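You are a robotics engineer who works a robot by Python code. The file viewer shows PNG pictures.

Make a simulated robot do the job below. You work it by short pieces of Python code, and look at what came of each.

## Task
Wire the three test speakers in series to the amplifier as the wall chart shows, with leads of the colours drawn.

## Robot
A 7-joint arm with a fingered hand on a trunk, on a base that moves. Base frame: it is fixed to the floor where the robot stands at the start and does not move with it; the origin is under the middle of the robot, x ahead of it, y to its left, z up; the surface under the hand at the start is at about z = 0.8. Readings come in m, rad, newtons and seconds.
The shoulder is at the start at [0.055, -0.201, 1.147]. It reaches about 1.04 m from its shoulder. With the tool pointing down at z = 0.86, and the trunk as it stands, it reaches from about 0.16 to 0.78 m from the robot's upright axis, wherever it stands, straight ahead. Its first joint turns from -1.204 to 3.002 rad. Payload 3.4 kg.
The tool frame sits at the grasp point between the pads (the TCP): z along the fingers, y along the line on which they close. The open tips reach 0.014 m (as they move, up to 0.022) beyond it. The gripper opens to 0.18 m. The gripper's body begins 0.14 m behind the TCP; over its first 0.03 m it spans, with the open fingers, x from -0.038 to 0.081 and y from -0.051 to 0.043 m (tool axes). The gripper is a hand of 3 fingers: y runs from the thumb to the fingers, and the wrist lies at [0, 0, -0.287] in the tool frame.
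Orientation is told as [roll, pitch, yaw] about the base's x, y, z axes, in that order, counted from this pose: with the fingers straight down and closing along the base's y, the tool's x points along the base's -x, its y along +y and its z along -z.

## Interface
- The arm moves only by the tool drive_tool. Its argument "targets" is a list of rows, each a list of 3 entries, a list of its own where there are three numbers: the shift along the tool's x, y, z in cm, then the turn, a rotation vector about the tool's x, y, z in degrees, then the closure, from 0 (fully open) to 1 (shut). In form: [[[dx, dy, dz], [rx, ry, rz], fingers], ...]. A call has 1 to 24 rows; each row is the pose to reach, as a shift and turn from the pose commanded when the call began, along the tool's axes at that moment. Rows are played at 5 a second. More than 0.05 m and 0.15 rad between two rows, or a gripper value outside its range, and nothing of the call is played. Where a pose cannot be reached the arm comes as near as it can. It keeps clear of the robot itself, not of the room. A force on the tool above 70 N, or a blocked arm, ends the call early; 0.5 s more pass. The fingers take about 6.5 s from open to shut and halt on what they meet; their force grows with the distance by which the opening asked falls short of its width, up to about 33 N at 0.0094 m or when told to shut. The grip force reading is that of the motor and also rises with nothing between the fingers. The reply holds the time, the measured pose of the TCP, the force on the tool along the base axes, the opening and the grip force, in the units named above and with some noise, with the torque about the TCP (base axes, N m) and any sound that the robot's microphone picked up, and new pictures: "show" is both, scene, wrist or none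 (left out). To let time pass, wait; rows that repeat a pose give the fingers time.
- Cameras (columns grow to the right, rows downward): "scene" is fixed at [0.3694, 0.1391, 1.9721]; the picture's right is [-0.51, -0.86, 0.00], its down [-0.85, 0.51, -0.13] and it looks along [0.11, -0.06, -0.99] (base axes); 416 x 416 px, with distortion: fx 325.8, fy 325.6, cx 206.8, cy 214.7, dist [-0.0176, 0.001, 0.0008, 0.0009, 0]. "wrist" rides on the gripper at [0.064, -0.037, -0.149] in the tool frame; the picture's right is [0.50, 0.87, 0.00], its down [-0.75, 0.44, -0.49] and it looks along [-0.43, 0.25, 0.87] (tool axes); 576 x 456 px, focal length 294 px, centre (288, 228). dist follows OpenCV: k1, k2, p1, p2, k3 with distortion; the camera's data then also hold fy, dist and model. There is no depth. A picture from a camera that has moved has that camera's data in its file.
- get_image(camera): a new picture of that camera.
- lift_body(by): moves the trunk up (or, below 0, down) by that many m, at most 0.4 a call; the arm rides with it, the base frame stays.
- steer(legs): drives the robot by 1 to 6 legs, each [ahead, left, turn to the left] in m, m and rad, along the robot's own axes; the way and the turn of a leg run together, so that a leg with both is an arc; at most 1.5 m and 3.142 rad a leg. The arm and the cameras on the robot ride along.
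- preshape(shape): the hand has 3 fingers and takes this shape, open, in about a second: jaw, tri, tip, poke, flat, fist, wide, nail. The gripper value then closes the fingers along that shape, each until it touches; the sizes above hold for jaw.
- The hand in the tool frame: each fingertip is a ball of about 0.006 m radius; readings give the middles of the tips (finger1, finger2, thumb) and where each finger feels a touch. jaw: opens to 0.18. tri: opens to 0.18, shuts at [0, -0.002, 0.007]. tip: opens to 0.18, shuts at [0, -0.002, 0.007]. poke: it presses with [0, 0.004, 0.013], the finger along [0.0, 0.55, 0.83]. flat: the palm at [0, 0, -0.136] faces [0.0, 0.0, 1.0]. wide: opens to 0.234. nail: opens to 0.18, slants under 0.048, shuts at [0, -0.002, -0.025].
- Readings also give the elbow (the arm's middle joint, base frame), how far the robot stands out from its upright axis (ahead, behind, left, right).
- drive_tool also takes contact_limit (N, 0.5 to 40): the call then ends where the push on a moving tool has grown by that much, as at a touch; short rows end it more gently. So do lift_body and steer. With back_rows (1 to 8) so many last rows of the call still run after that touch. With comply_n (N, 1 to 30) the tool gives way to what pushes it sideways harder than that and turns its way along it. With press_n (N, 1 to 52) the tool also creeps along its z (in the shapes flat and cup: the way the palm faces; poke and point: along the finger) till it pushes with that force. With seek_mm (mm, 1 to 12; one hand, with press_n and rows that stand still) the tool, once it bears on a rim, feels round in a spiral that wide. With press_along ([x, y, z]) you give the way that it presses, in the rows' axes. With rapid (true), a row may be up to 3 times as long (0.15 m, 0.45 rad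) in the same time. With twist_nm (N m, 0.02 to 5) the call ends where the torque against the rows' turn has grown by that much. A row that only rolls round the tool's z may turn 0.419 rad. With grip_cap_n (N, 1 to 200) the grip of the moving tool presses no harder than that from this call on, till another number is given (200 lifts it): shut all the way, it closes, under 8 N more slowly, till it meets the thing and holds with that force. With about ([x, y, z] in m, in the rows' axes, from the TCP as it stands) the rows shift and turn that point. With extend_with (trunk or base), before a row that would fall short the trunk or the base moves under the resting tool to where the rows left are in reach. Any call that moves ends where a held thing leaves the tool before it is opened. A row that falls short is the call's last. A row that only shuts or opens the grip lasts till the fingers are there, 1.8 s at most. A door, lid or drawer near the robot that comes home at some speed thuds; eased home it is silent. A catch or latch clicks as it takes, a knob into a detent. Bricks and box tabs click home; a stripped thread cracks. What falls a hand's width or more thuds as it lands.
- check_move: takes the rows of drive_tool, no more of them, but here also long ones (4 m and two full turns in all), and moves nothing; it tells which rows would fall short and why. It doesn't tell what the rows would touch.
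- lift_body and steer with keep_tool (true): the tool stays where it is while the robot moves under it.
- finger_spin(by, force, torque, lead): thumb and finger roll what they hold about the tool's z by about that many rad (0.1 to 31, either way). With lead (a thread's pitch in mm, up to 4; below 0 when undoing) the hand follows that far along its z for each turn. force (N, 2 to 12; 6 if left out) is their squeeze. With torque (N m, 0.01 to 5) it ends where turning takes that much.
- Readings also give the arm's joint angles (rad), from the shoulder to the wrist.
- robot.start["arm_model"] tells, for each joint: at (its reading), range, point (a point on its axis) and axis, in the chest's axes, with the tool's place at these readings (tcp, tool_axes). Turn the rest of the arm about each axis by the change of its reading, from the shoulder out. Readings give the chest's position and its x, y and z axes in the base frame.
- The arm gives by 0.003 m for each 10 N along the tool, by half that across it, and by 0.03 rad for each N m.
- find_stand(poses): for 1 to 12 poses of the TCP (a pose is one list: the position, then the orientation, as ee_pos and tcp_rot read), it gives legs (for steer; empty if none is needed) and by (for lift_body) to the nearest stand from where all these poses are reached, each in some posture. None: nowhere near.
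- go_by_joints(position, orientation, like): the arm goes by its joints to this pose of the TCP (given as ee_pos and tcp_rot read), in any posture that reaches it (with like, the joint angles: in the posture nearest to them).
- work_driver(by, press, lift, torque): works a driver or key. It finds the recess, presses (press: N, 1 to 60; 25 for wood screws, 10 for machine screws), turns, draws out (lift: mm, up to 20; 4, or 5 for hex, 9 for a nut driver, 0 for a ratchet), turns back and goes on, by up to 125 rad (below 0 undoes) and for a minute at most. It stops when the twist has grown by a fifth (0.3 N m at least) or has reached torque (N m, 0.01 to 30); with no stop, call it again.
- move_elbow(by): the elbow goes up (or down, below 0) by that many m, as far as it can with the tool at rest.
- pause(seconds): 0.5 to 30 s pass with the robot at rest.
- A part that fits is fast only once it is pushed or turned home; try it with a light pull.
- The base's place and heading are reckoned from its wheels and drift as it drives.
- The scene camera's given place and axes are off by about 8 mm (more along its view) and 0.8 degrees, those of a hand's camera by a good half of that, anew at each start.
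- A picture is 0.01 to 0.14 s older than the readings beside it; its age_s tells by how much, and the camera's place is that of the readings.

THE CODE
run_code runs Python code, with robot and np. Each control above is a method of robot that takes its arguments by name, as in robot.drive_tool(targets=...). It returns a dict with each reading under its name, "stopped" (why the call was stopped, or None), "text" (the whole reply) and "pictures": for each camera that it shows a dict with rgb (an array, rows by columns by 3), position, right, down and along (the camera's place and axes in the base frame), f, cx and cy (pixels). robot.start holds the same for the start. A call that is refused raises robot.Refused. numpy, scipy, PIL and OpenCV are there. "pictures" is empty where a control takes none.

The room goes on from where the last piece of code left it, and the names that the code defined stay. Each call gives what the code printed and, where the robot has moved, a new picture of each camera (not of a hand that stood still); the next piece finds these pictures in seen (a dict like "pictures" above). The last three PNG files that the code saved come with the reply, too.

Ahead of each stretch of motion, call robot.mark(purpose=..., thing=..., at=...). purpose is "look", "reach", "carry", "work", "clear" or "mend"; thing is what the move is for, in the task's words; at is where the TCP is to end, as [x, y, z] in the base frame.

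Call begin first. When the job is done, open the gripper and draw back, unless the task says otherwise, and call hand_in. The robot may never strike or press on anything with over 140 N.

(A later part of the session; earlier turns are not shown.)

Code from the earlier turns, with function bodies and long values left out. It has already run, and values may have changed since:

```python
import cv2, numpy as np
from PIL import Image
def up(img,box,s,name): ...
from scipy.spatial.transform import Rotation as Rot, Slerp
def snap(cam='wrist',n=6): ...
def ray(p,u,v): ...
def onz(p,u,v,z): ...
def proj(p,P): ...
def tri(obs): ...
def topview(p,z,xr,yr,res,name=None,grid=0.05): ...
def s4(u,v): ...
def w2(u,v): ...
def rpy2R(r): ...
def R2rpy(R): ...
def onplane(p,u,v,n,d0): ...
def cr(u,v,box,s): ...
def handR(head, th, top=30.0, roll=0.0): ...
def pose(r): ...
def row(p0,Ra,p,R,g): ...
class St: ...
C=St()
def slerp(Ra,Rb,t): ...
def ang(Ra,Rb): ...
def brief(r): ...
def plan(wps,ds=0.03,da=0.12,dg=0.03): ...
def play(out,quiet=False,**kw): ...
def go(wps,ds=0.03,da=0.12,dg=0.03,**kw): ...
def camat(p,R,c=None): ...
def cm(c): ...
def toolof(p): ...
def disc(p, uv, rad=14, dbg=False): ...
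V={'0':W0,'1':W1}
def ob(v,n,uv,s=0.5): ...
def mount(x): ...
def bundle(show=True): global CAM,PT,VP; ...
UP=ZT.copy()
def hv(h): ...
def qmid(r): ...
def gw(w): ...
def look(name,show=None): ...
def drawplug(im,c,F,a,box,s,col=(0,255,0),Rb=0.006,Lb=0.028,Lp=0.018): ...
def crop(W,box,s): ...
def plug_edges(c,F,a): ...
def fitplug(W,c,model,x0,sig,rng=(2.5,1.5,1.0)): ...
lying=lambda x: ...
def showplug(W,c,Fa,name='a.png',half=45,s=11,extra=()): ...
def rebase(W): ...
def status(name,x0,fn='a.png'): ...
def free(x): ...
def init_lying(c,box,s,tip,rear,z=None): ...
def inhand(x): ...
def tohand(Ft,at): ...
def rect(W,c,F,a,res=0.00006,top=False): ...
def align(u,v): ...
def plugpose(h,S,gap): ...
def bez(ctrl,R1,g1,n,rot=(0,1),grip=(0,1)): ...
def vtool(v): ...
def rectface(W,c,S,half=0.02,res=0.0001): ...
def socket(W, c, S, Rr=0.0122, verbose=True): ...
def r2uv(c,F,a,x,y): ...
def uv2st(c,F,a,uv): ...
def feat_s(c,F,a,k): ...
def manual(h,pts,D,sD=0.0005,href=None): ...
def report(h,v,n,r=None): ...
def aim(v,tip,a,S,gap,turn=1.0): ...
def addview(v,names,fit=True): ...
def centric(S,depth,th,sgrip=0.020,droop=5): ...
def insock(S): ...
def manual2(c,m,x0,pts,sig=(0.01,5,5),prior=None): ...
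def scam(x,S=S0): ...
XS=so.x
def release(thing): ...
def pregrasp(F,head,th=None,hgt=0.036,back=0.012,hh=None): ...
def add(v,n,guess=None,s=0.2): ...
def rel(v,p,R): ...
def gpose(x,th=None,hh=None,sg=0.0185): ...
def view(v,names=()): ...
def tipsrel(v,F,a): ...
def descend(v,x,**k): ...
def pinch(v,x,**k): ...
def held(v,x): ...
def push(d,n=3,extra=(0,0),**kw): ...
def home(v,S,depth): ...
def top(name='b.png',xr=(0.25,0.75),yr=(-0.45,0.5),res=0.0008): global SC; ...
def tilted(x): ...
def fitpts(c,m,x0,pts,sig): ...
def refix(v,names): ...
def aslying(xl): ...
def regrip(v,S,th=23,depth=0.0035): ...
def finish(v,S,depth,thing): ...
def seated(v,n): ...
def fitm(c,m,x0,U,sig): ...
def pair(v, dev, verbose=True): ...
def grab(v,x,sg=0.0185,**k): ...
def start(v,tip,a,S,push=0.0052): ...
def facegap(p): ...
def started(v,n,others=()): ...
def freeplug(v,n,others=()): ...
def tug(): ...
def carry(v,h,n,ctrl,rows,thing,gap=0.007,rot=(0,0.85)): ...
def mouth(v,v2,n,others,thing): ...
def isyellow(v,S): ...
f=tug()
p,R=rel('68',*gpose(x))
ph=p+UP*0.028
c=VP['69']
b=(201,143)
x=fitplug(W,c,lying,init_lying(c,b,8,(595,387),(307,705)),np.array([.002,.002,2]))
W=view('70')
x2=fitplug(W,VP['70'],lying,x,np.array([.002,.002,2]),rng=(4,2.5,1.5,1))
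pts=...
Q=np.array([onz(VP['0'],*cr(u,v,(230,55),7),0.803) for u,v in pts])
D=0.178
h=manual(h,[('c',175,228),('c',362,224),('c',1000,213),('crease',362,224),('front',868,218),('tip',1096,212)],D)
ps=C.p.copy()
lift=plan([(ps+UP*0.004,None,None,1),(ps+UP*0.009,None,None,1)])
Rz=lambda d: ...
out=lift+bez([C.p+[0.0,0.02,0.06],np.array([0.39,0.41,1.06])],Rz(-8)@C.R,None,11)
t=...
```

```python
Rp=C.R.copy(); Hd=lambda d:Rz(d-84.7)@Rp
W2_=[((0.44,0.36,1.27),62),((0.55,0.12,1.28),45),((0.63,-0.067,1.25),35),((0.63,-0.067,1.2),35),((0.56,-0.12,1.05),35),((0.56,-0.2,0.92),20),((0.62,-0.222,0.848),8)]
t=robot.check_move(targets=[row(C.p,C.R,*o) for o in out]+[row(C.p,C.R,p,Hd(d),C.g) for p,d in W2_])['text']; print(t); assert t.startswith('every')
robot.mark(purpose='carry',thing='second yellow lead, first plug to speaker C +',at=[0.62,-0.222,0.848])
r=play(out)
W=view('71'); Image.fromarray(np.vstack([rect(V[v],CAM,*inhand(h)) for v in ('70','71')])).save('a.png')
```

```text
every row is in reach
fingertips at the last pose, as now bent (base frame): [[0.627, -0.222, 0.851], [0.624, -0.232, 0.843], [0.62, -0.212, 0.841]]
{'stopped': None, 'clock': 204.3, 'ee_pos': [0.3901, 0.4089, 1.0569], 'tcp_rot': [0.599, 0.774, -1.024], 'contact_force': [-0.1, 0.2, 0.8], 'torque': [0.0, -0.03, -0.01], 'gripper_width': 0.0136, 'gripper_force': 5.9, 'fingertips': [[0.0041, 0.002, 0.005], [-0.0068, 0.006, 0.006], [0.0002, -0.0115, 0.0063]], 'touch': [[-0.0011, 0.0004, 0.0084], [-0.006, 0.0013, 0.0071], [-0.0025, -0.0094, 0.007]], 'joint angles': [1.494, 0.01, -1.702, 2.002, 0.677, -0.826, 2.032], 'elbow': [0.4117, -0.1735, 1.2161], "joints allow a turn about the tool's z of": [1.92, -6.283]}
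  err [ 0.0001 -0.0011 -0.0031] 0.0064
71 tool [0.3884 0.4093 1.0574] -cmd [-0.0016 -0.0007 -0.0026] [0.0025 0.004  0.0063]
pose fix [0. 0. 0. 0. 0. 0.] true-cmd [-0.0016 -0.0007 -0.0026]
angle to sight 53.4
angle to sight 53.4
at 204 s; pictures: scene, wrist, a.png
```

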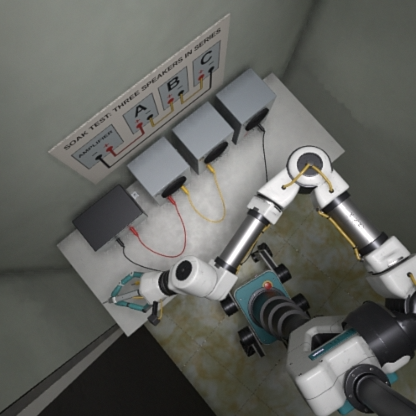

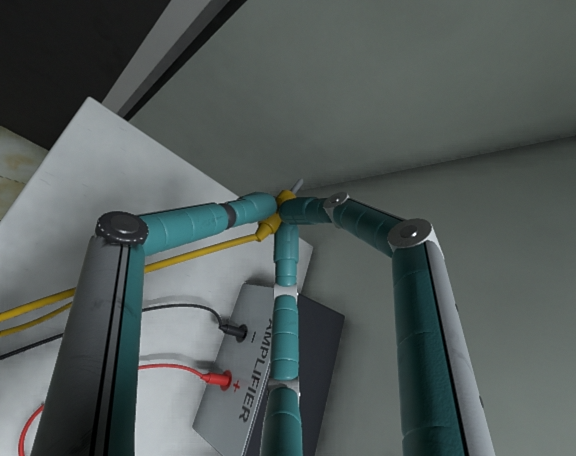

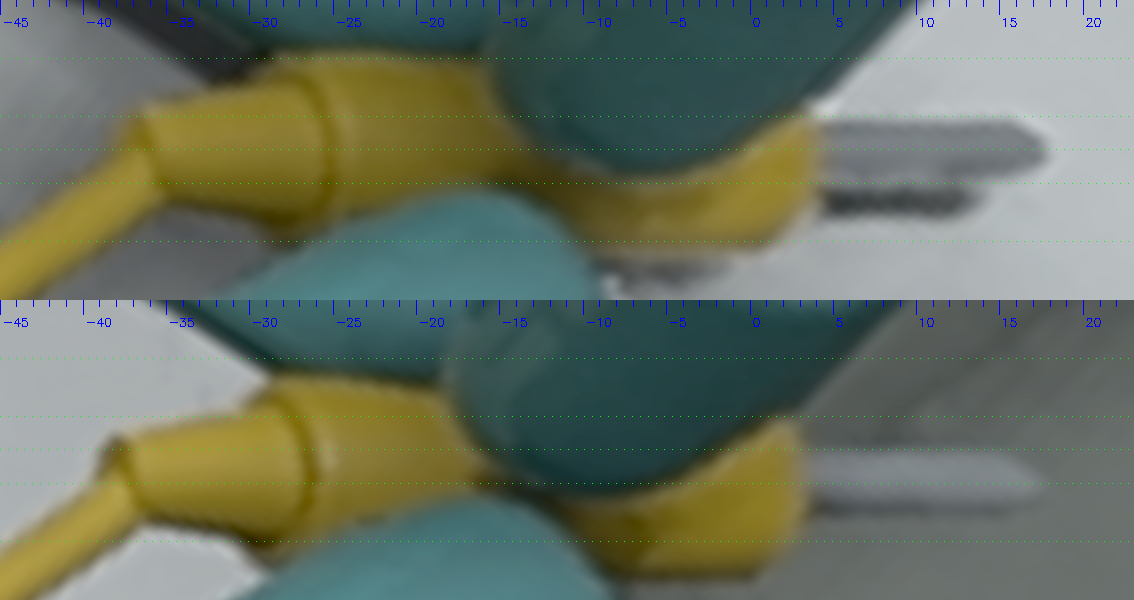

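```python
r=go([(C.p+UP*0.015,None,None,4)],grip_cap_n=3.5)
W=view('72'); Image.fromarray(np.vstack([rect(V[v],CAM,*inhand(h)) for v in ('71','72')])).save('a.png')
```

```text
{'stopped': None, 'clock': 206.3, 'ee_pos': [0.3902, 0.4097, 1.0727], 'tcp_rot': [0.603, 0.773, -1.022], 'contact_force': [-0.1, -0.3, -0.1], 'torque': [-0.01, -0.04, 0.01], 'gripper_width': 0.0133, 'gripper_force': 3.6, 'fingertips': [[0.0054, 0.0017, 0.007], [-0.0089, 0.0061, 0.0078], [0.0002, -0.0129, 0.0055]], 'touch': [None, [-0.0076, 0.0013, 0.0074], [-0.0034, -0.0092, 0.0071]], 'joint angles': [1.532, 0.012, -1.688, 2.011, 0.714, -0.826, 2.037], 'elbow': [0.4104, -0.1714, 1.2308], "joints allow a turn about the tool's z of": [1.92, -6.283]}
  err [ 0.0002 -0.0003 -0.0023] 0.0046
72 tool [0.3902 0.4096 1.0725] -cmd [ 0.0002 -0.0004 -0.0025] [0.0018 0.0024 0.0047]
pose fix [0. 0. 0. 0. 0. 0.] true-cmd [ 0.0002 -0.0004 -0.0025]
angle to sight 53.4
angle to sight 53.4
at 206 s; pictures: scene, wrist, a.png
```

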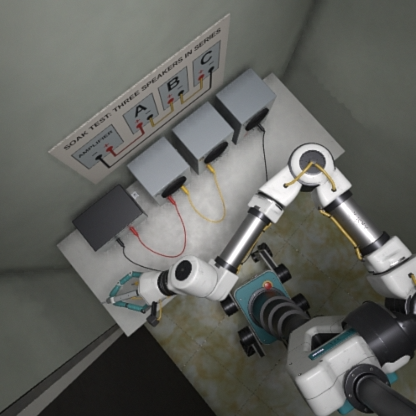

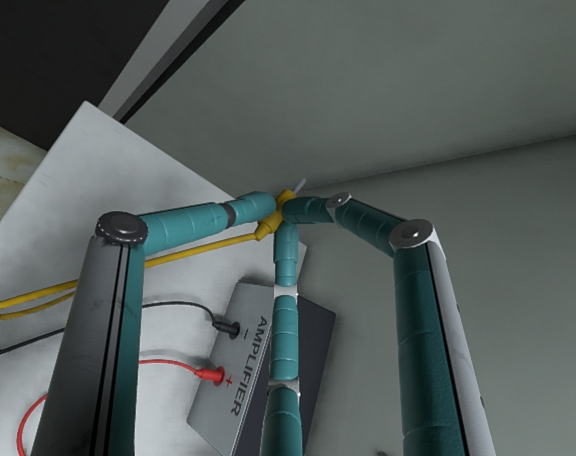

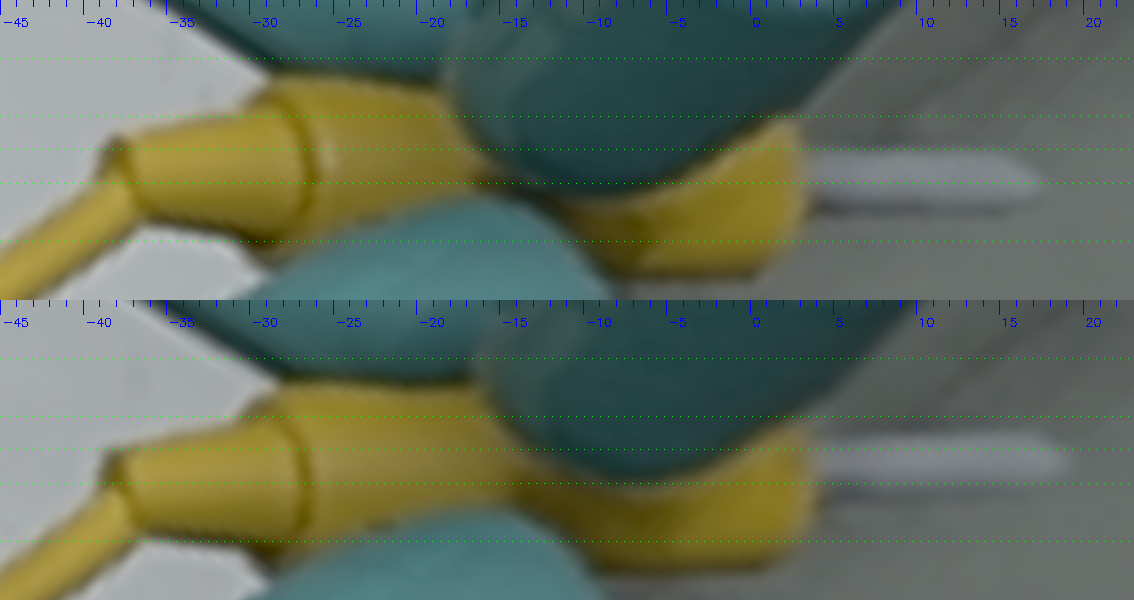

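```python
def smooth(ctrl,R1,n,rot=(0,1),k=1.0):
    from math import comb
    P=np.array([C.p]+[np.array(q,float) for q in ctrl]); m=len(P)-1; T=np.linspace(0,1,400)
    X=sum(comb(m,j)*(T**j*(1-T)**(m-j))[:,None]*P[j] for j in range(m+1)); s=np.r_[0,np.cumsum(np.linalg.norm(np.diff(X,axis=0),axis=1))]; out=[]
    for i in range(1,n+1):
        u=i/n; t=(1-k)*u+k*(3*u*u-2*u**3); tr=np.clip((u-rot[0])/(rot[1]-rot[0]),0,1); tr=0.5*tr+0.5*(3*tr*tr-2*tr**3)
        out.append((np.array([np.interp(t*s[-1],s,X[:,j]) for j in range(3)]),slerp(C.R,R1,tr),C.g))
    return out
out=smooth([(0.41,0.40,1.37),(0.50,0.28,1.30),(0.625,-0.06,1.255)],Hd(35),24)
print(np.array([o[0] for o in out])[3::3])
t=robot.check_move(targets=[row(C.p,C.R,*o) for o in out])['text']; assert t.startswith('every'),t
r=play(out)
W=view('73'); Image.fromarray(np.vstack([rect(V[v],CAM,*inhand(h)) for v in ('72','73')])).save('a.png'); top()
```

```text
[[ 0.3944  0.4069  1.1248]
 [ 0.4099  0.3902  1.2105]
 [ 0.4551  0.3218  1.2863]
 [ 0.5128  0.211   1.2939]
 [ 0.5616  0.1017  1.2793]
 [ 0.5984  0.0103  1.265 ]
 [ 0.6204 -0.0476  1.2567]]
{'stopped': 'stopped in row 8: the held thing left the tool; the commanded pose is now the measured one', 'clock': 211.1, 'ee_pos': [0.4164, 0.381, 1.2244], 'tcp_rot': [0.602, 0.772, -1.224], 'contact_force': [0.2, -0.8, 0.6], 'torque': [-0.03, 0.02, 0.01], 'gripper_width': 0.0093, 'gripper_force': 0.0, 'fingertips': [[0.01, 0.0053, 0.0079], [-0.0105, 0.0058, 0.0079], [-0.0005, -0.0129, 0.0085]], 'joint angles': [1.773, 0.023, -1.449, 2.053, 0.974, -1.07, 2.152], 'elbow': [0.4074, -0.1789, 1.3299], "joints allow a turn about the tool's z of": [1.396, -6.283], 'heard': 'thud', 'stopped in row 8': 'the held thing left the tool; the commanded pose is now the measured one'}
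  err [0. 0. 0.] 0.0
73 tool [0.4149 0.3799 1.2225] -cmd [-0.0015 -0.0011 -0.0019] [-0.0001 -0.0011 -0.001 ]
pose fix [0. 0. 0. 0. 0. 0.] true-cmd [-0.0015 -0.0011 -0.0019]
angle to sight 53.4
angle to sight 53.4
at 211 s; pictures: scene, wrist, a.png, b.png
```

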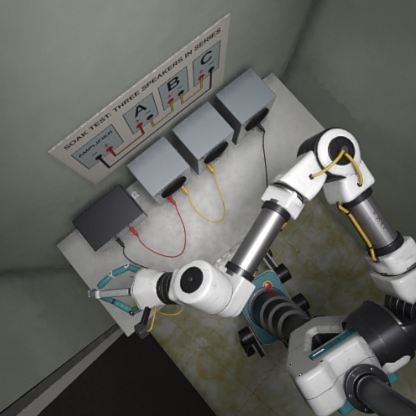

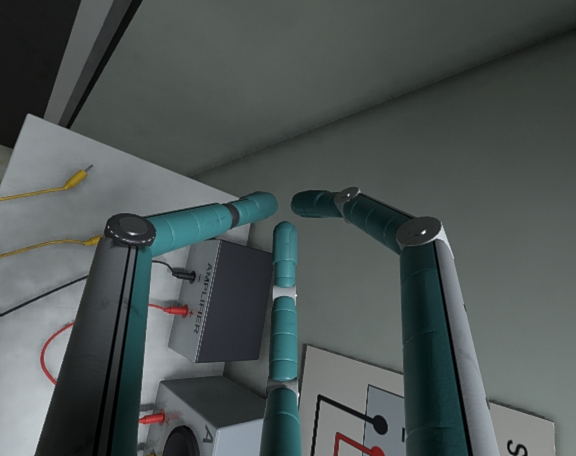

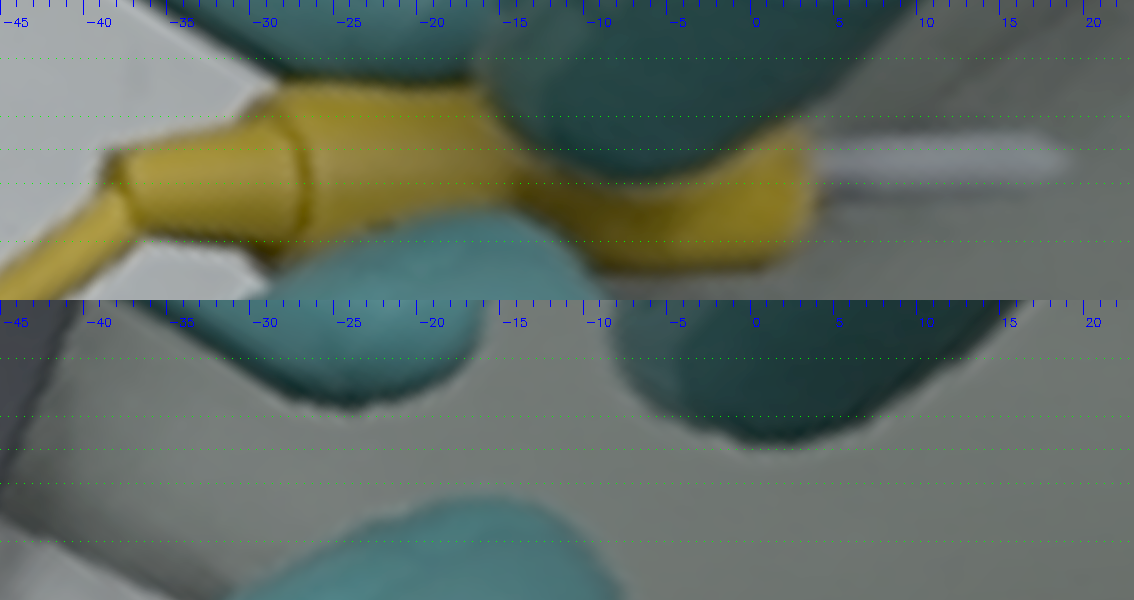

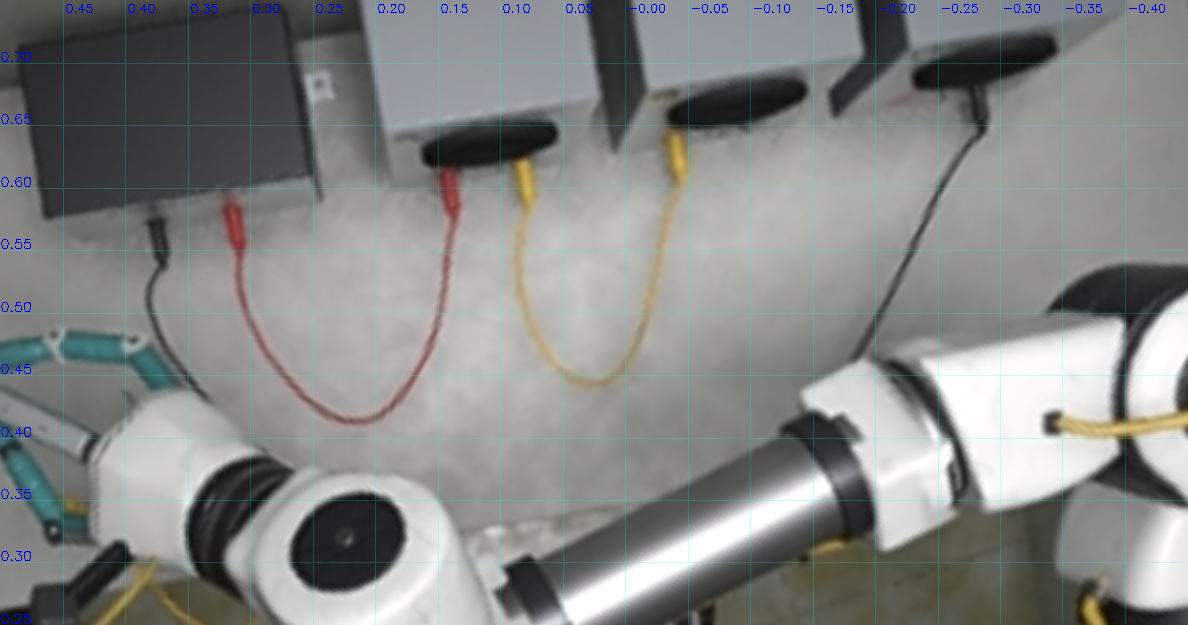

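```python
W=view('74'); c=dict(VP['74']); c['rgb']=W['rgb']
SC=scam(XS,snap('scene',4))
Image.fromarray(np.hstack([topview(s,0.806,(0.18,0.6),(0.2,0.58),0.0006) for s in (c,SC)])).save('a.png')
up(W['rgb'],(0,140,140,280),7,'b.png')
```

```text
74 tool [0.4149 0.3799 1.2225] -cmd [-0.0015 -0.0011 -0.0019] [-0.0001 -0.0011 -0.001 ]
pose fix [0. 0. 0. 0. 0. 0.] true-cmd [-0.0015 -0.0011 -0.0019]
at 211 s; pictures: a.png, b.png
```

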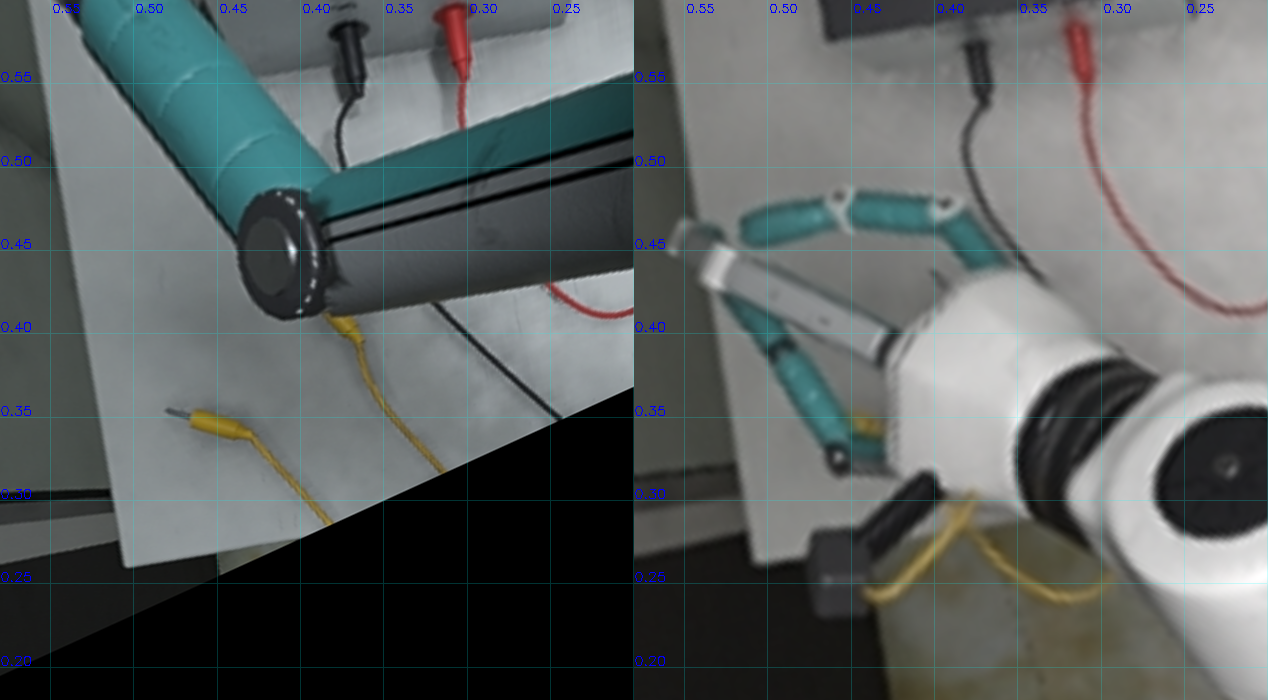

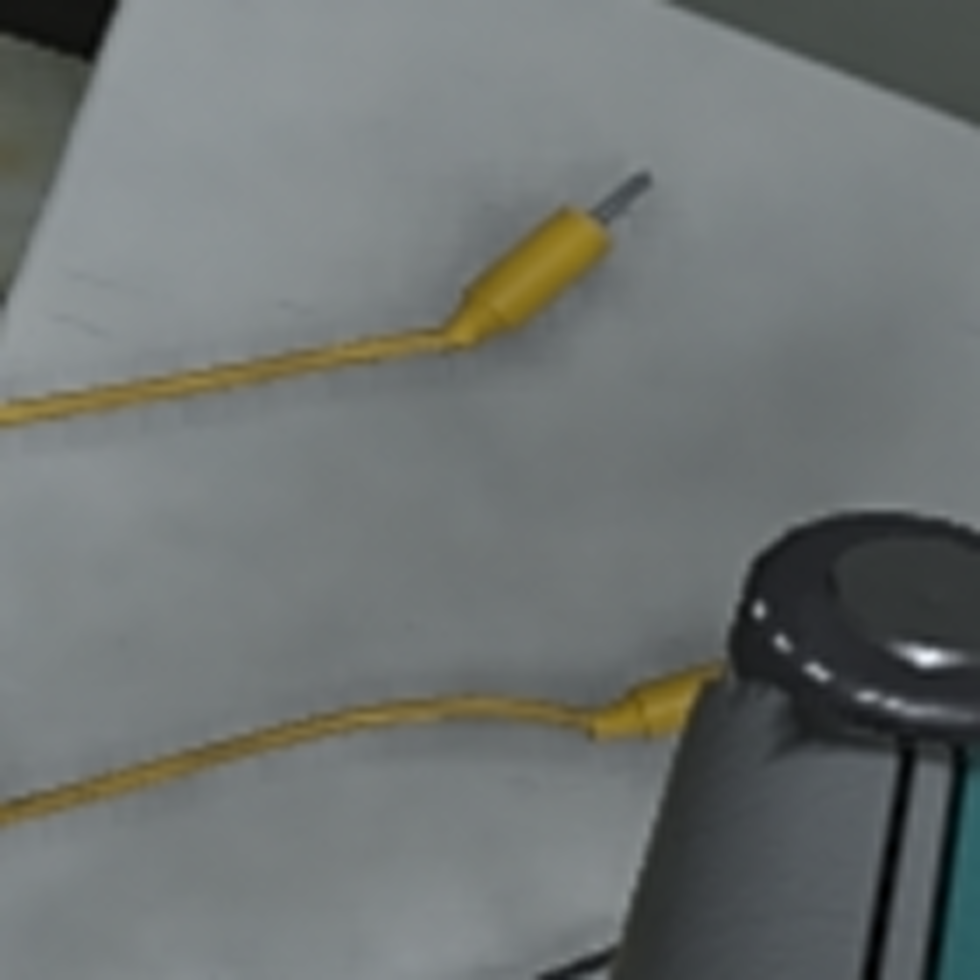

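```python
c=dict(VP['74']); Sb=SC
apex=np.array([0.247,0.300,0.80])
Rb=handR(38,72); ph=apex+UP*0.07
out=smooth([C.p+[-0.05,-0.03,-0.12],ph+UP*0.1,ph],Rb,16,rot=(0,0.9),k=0.7); out=[(p,R,gw(0.036)) for p,R,g in out]
test=[(apex-UP*0.02,Rb),((0.36,0.38,1.08),handR(30,70)),((0.5,0.15,1.1),handR(20,65)),((0.6,-0.15,1.08),handR(10,65)),((0.6,-0.15,1.0),handR(10,65)),((0.52,-0.165,0.92),handR(10,65)),((0.43,-0.18,0.825),handR(10,65))]
t=robot.check_move(targets=[row(C.p,C.R,*o) for o in out]+[row(C.p,C.R,p,R,1) for p,R in test])['text']; print(t); assert t.startswith('every')
robot.mark(purpose='mend',thing='second yellow lead',at=list(apex))
r=play(out,grip_cap_n=12)
W=view('75'); c=dict(VP['75']); c['rgb']=W['rgb']; SC=scam(XS,snap('scene',4))
Image.fromarray(np.hstack([topview(s,0.802,(0.18,0.6),(0.2,0.58),0.0006) for s in (c,SC)])).save('a.png')
```

```text
every row is in reach
fingertips at the last pose, as now bent (base frame): [[0.443, -0.178, 0.824], [0.43, -0.191, 0.817], [0.426, -0.171, 0.816]]
{'stopped': None, 'clock': 214.8, 'ee_pos': [0.2494, 0.2997, 0.8694], 'tcp_rot': [0.159, 0.268, -1.933], 'contact_force': [-0.3, -0.3, 0.4], 'torque': [0.01, -0.01, 0.0], 'gripper_width': 0.0342, 'gripper_force': 0.1, 'fingertips': [[0.0205, 0.0125, 0.0074], [-0.0216, 0.0123, 0.0077], [0.0002, -0.0253, 0.0078]], 'joint angles': [1.279, -0.278, -1.84, 2.059, 0.908, -1.613, 2.759], 'elbow': [0.3704, -0.0636, 1.1366], "joints allow a turn about the tool's z of": [0.698, -5.934]}
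  err [ 0.0024 -0.0003 -0.0006] 0.0035
75 tool [0.2478 0.3016 0.8692] -cmd [ 0.0008  0.0016 -0.0008] [-0.002   0.0001 -0.0014]
pose fix [0. 0. 0. 0. 0. 0.] true-cmd [ 0.0008  0.0016 -0.0008]
at 215 s; pictures: scene, wrist, a.png
```

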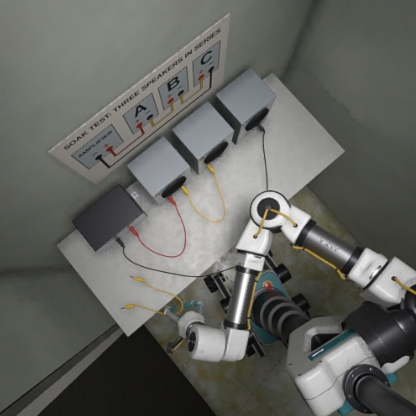

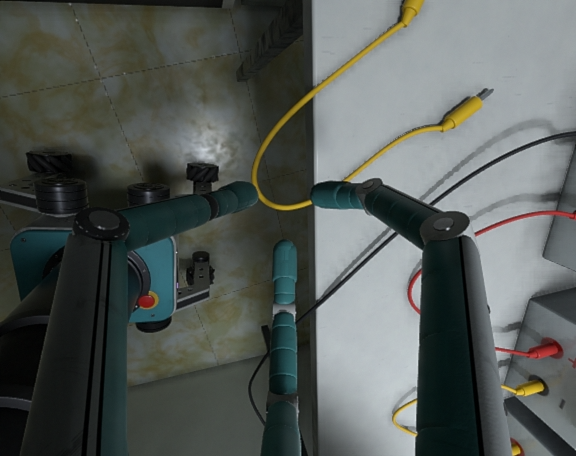

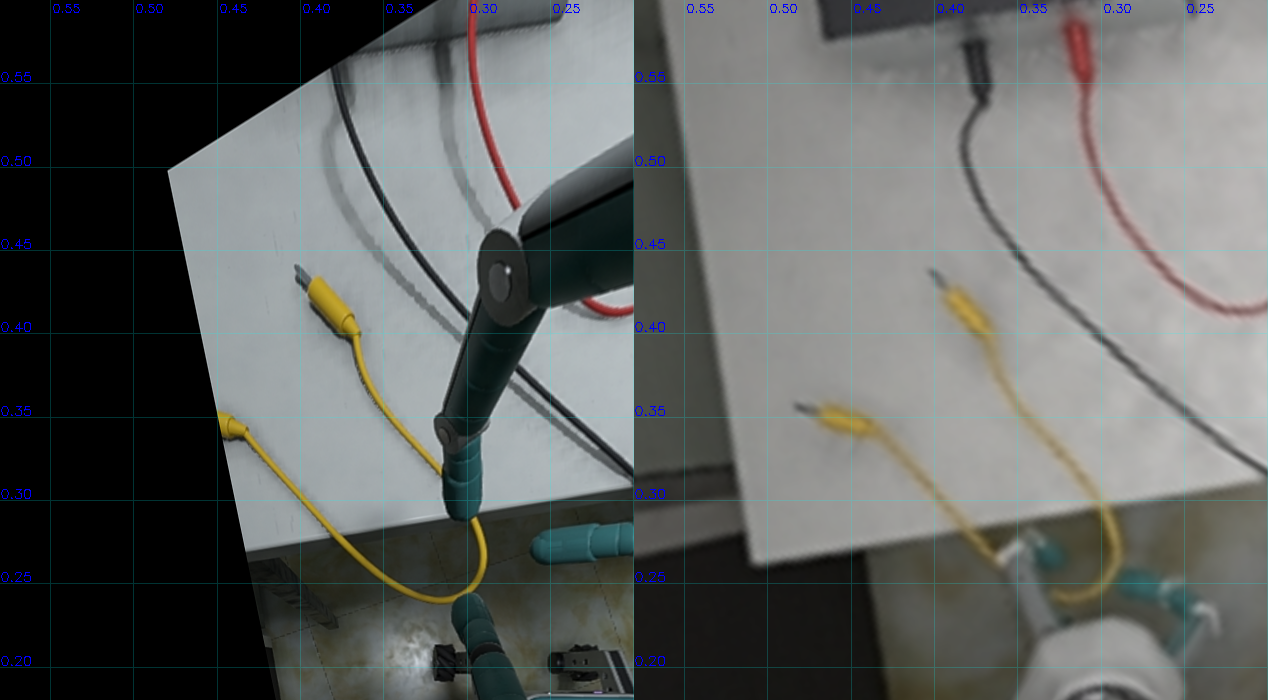

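```python
pg=np.array([0.2495,0.298,0.782])
r=go([(pg,None,None,5),(None,None,1.0,6),(None,None,None,1)],contact_limit=8.)
W=view('76'); up(W['rgb'],(170,100,410,340),4,'a.png')
```

```text
{'stopped': None, 'clock': 221.7, 'ee_pos': [0.2492, 0.2987, 0.7806], 'tcp_rot': [0.161, 0.267, -1.935], 'contact_force': [-0.1, 0.3, 0.2], 'mean force': [-0.14, 0.02, -0.09], 'torque': [-0.03, -0.01, -0.02], 'gripper_width': 0.0, 'gripper_force': 3.0, 'fingertips': [[0.0053, 0.0027, 0.0083], [-0.0046, 0.0011, 0.0074], [0.0002, -0.0072, 0.0074]], 'joint angles': [1.009, -0.218, -1.929, 1.929, 0.649, -1.6, 2.623], 'elbow': [0.3285, -0.0884, 1.0454], "joints allow a turn about the tool's z of": [1.047, -5.934]}
  err [-0.0003  0.0007 -0.0014] 0.0045
76 tool [0.2473 0.2978 0.7799] -cmd [-0.0022 -0.0002 -0.0021] [-0.0016  0.0014 -0.0011]
pose fix [0. 0. 0. 0. 0. 0.] true-cmd [-0.0022 -0.0002 -0.0021]
at 222 s; pictures: scene, wrist, a.png
```

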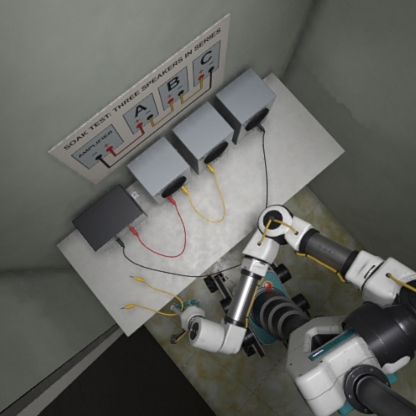

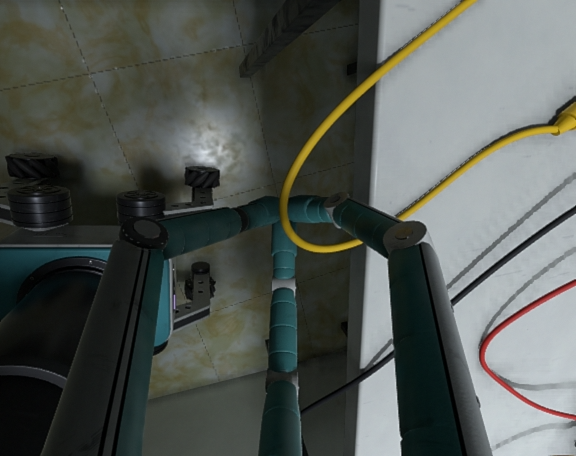

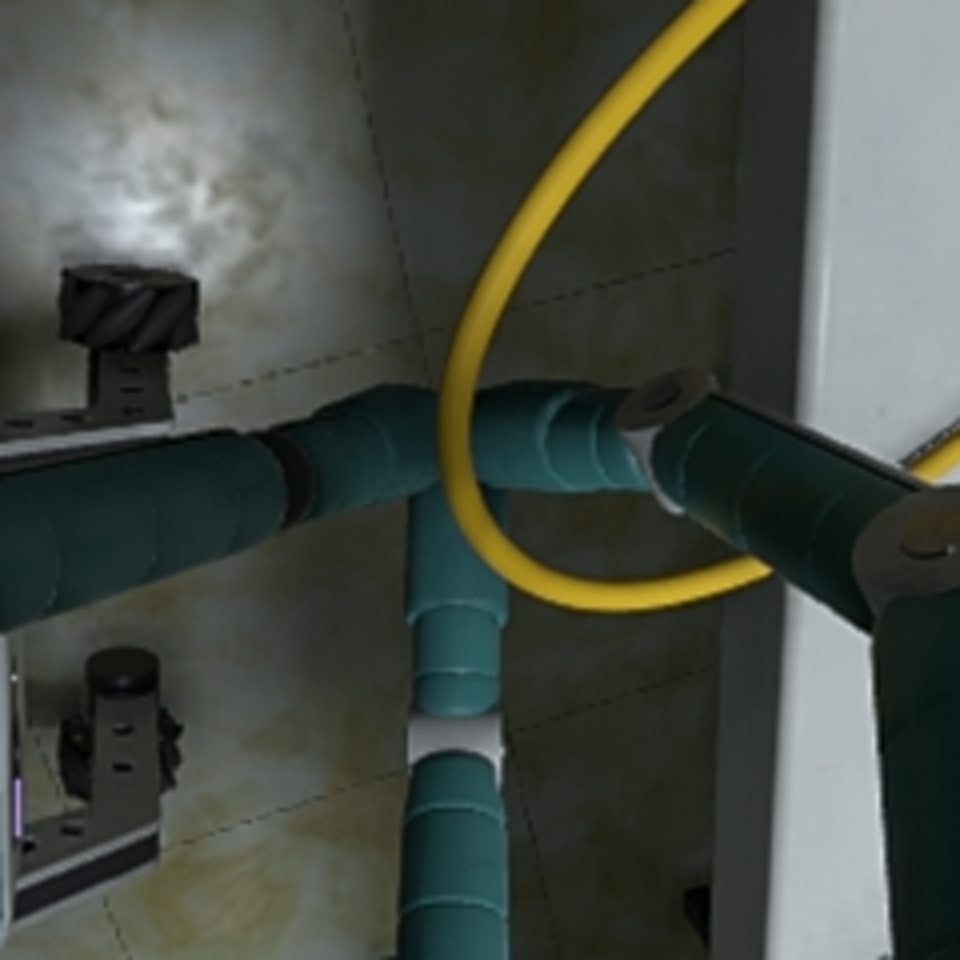

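```python
robot.mark(purpose='carry',thing='second yellow lead, to the bench before speakers B and C',at=[0.43,-0.18,0.825])
out=smooth([C.p+[0,0,0.11],(0.36,0.385,0.93),(0.385,0.385,1.08)],handR(32,72),18,k=0.9)
t=robot.check_move(targets=[row(C.p,C.R,*o) for o in out])['text']; assert t.startswith('every'),t
r=play(out)
W=view('77'); top()
```

```text
{'stopped': None, 'clock': 226.4, 'ee_pos': [0.3848, 0.3848, 1.0805], 'tcp_rot': [0.161, 0.269, -2.036], 'contact_force': [-0.3, 0.3, -0.6], 'torque': [0.02, 0.02, 0.04], 'gripper_width': 0.0, 'gripper_force': 11.9, 'fingertips': [[0.0038, 0.0021, 0.0082], [-0.0033, 0.003, 0.0079], [0.0003, -0.0036, 0.0072]], 'joint angles': [1.672, -0.405, -1.429, 1.59, 1.33, -1.637, 2.464], 'elbow': [0.3699, -0.0183, 1.2923], "joints allow a turn about the tool's z of": [0.524, -5.411]}
  err [-0.0002 -0.0002  0.0005] 0.0024
77 tool [0.3838 0.3851 1.0789] -cmd [-0.0012  0.0001 -0.0011] [-0.0005  0.0014  0.0021]
pose fix [0. 0. 0. 0. 0. 0.] true-cmd [-0.0012  0.0001 -0.0011]
at 227 s; pictures: scene, wrist, b.png
```

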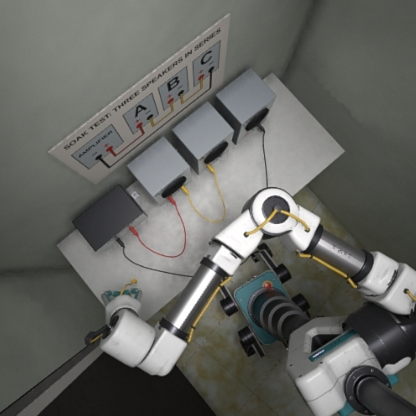

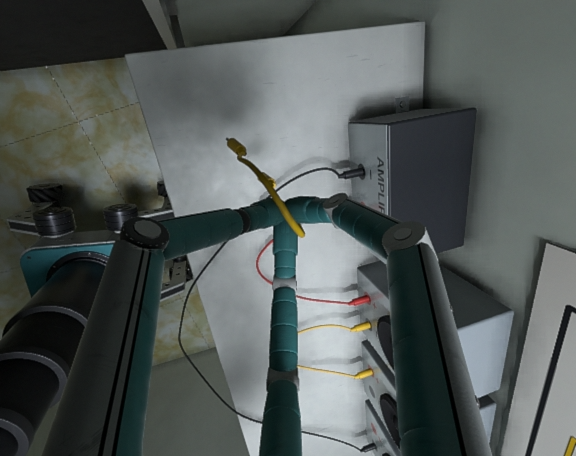

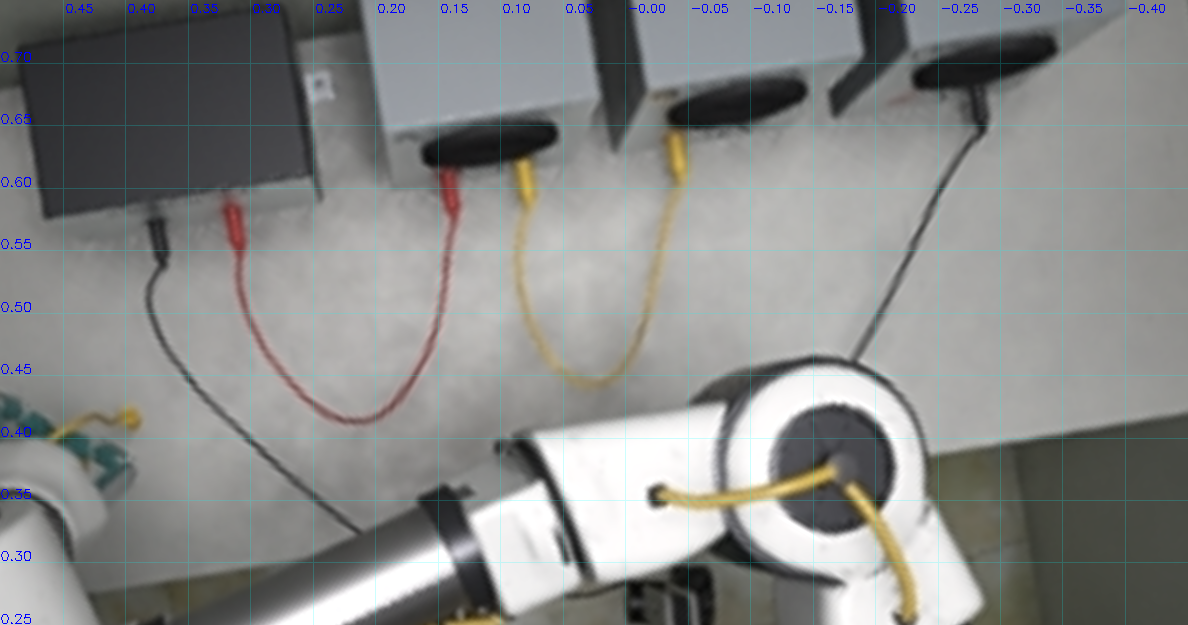

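```python
print(tri([(VP['77'],268,182),(SC,*proj(SC,(0.415,0.397,0.806)))]))
out=smooth([(0.42,0.33,1.11),(0.54,0.0,1.11),(0.585,-0.122,1.07)],handR(5,72),22)
t=robot.check_move(targets=[row(C.p,C.R,*o) for o in out]+[row(C.p,C.R,(0.56,-0.127,0.96),handR(8,66),1),row(C.p,C.R,(0.42,-0.15,0.83),handR(10,58),1)])['text']; assert t.startswith('every'),t
r=play(out)
W=view('78'); top(); up(W['rgb'],(190,100,340,250),6,'a.png')
```

```text
(array([0.4097, 0.373 , 0.9117]), [0.001, 0.001])
{'stopped': None, 'clock': 232.4, 'ee_pos': [0.5838, -0.1224, 1.0712], 'tcp_rot': [0.161, 0.274, -2.506], 'contact_force': [0.0, 0.2, -0.2], 'torque': [-0.02, 0.02, -0.01], 'gripper_width': 0.0, 'gripper_force': 12.3, 'fingertips': [[0.0038, 0.0021, 0.0082], [-0.0033, 0.003, 0.0079], [0.0003, -0.0036, 0.0072]], 'joint angles': [1.531, 0.756, -1.306, 2.126, 1.337, -1.688, 2.278], 'elbow': [0.3299, -0.4425, 1.2499], "joints allow a turn about the tool's z of": [0.698, -5.236]}
  err [-0.0012 -0.0004  0.0012] 0.0041
78 tool [ 0.5836 -0.1225  1.0702] -cmd [-0.0014 -0.0005  0.0002] [ 0.0003 -0.0042  0.0024]
pose fix [0. 0. 0. 0. 0. 0.] true-cmd [-0.0014 -0.0005  0.0002]
at 233 s; pictures: scene, wrist, b.png, a.png
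```

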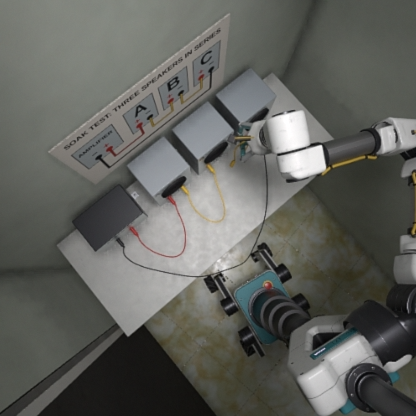

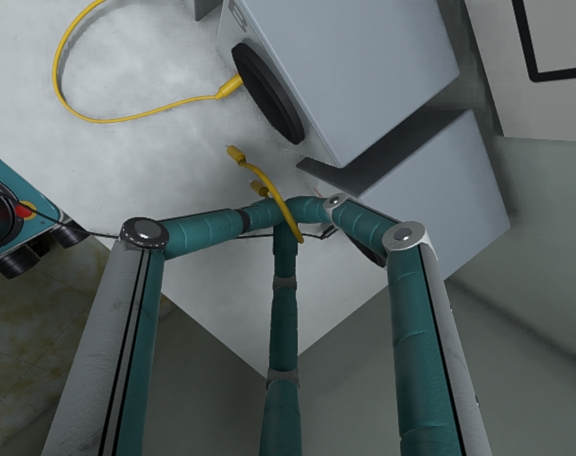

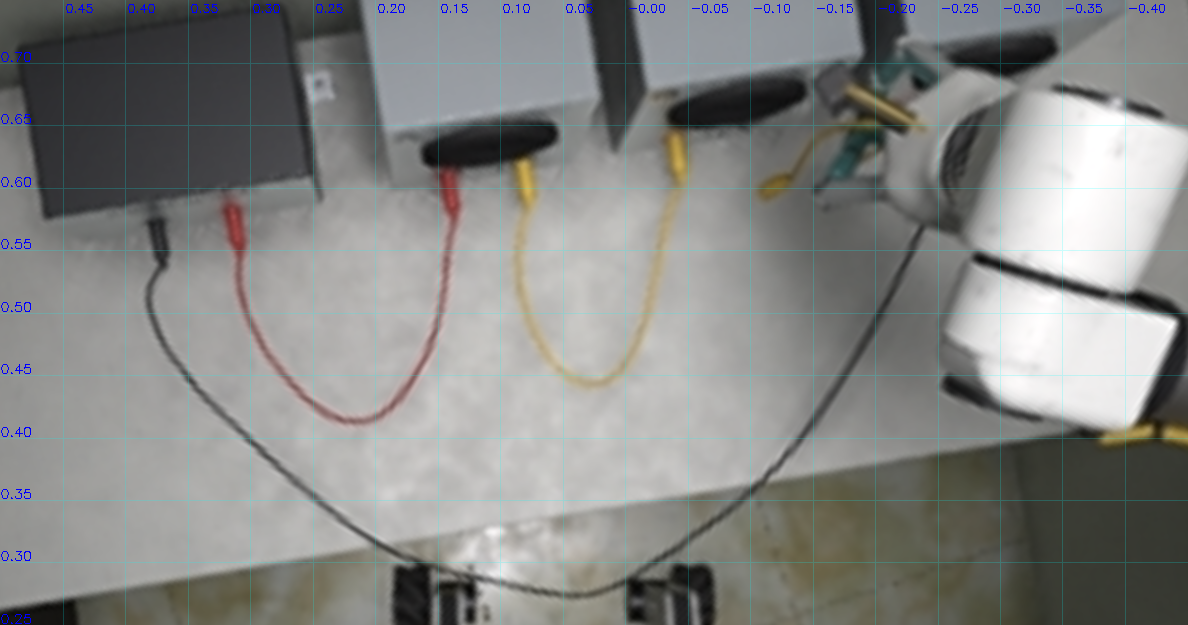

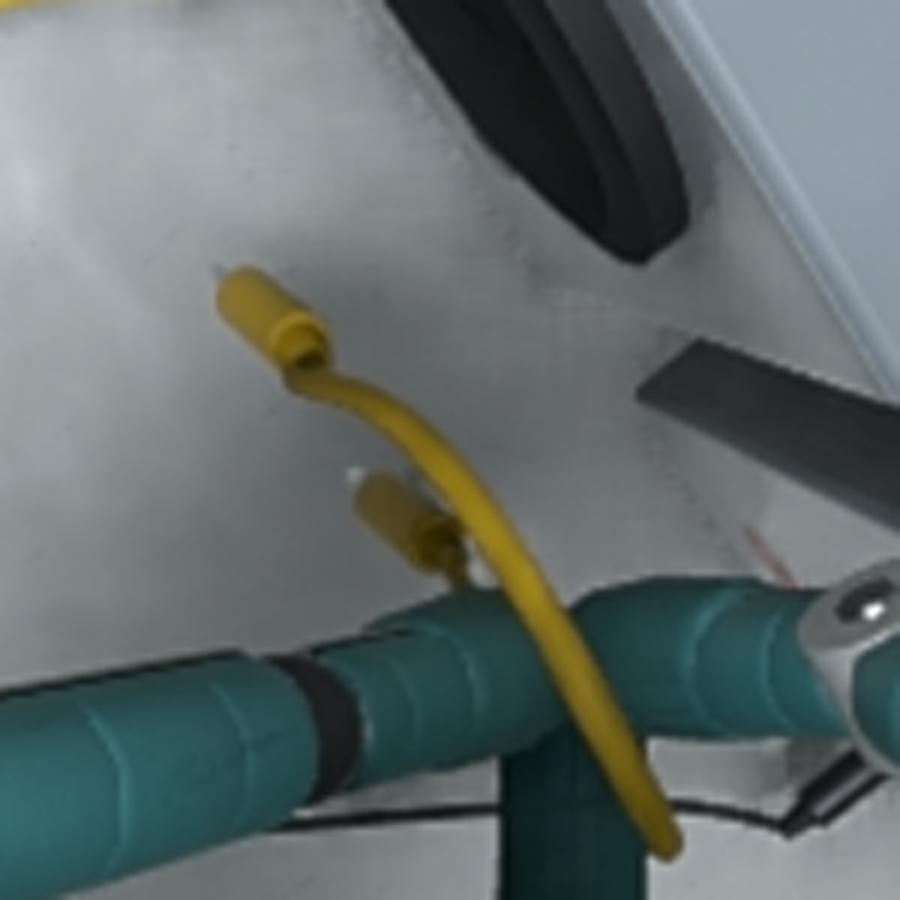

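```python
out=smooth([(0.595,-0.12,0.99),(0.48,-0.138,0.95),(0.42,-0.148,0.835)],handR(10,60),18,k=0.9)
print(np.array([o[0] for o in out])[1::2])
t=robot.check_move(targets=[row(C.p,C.R,*o) for o in out])['text']; assert t.startswith('every'),t
r=play(out)
W=view('79'); top(); c=dict(VP['79']); c['rgb']=W['rgb']; topview(c,0.806,(0.38,0.7),(-0.3,0.02),0.0004,'a.png');
```

```text
[[ 0.5856 -0.1218  1.0576]
 [ 0.5796 -0.1227  1.0307]
 [ 0.5593 -0.1257  0.9982]
 [ 0.5285 -0.1305  0.9654]
 [ 0.4948 -0.1359  0.9325]
 [ 0.4642 -0.1408  0.8996]
 [ 0.4407 -0.1446  0.8692]
 [ 0.4259 -0.147   0.8458]
 [ 0.42   -0.148   0.835 ]]
{'stopped': None, 'clock': 237.6, 'ee_pos': [0.4189, -0.1501, 0.8344], 'tcp_rot': [0.284, 0.444, -2.382], 'contact_force': [0.6, 1.4, 0.5], 'torque': [-0.02, 0.0, -0.01], 'gripper_width': 0.0, 'gripper_force': 12.0, 'fingertips': [[0.0038, 0.0021, 0.0082], [-0.0035, 0.0028, 0.0092], [0.0003, -0.0036, 0.0072]], 'joint angles': [-0.07, 0.443, -0.578, 2.501, 0.038, -1.709, 1.613], 'elbow': [0.0166, -0.3489, 0.9073], "joints allow a turn about the tool's z of": [1.396, -4.712]}
  err [-0.0011 -0.0021 -0.0006] 0.0063
79 tool [ 0.4186 -0.1496  0.8342] -cmd [-0.0014 -0.0016 -0.0008] [-0.0036  0.0013 -0.0028]
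pose fix [0. 0. 0. 0. 0. 0.] true-cmd [-0.0014 -0.0016 -0.0008]
at 238 s; pictures: scene, wrist, b.png, a.png
```

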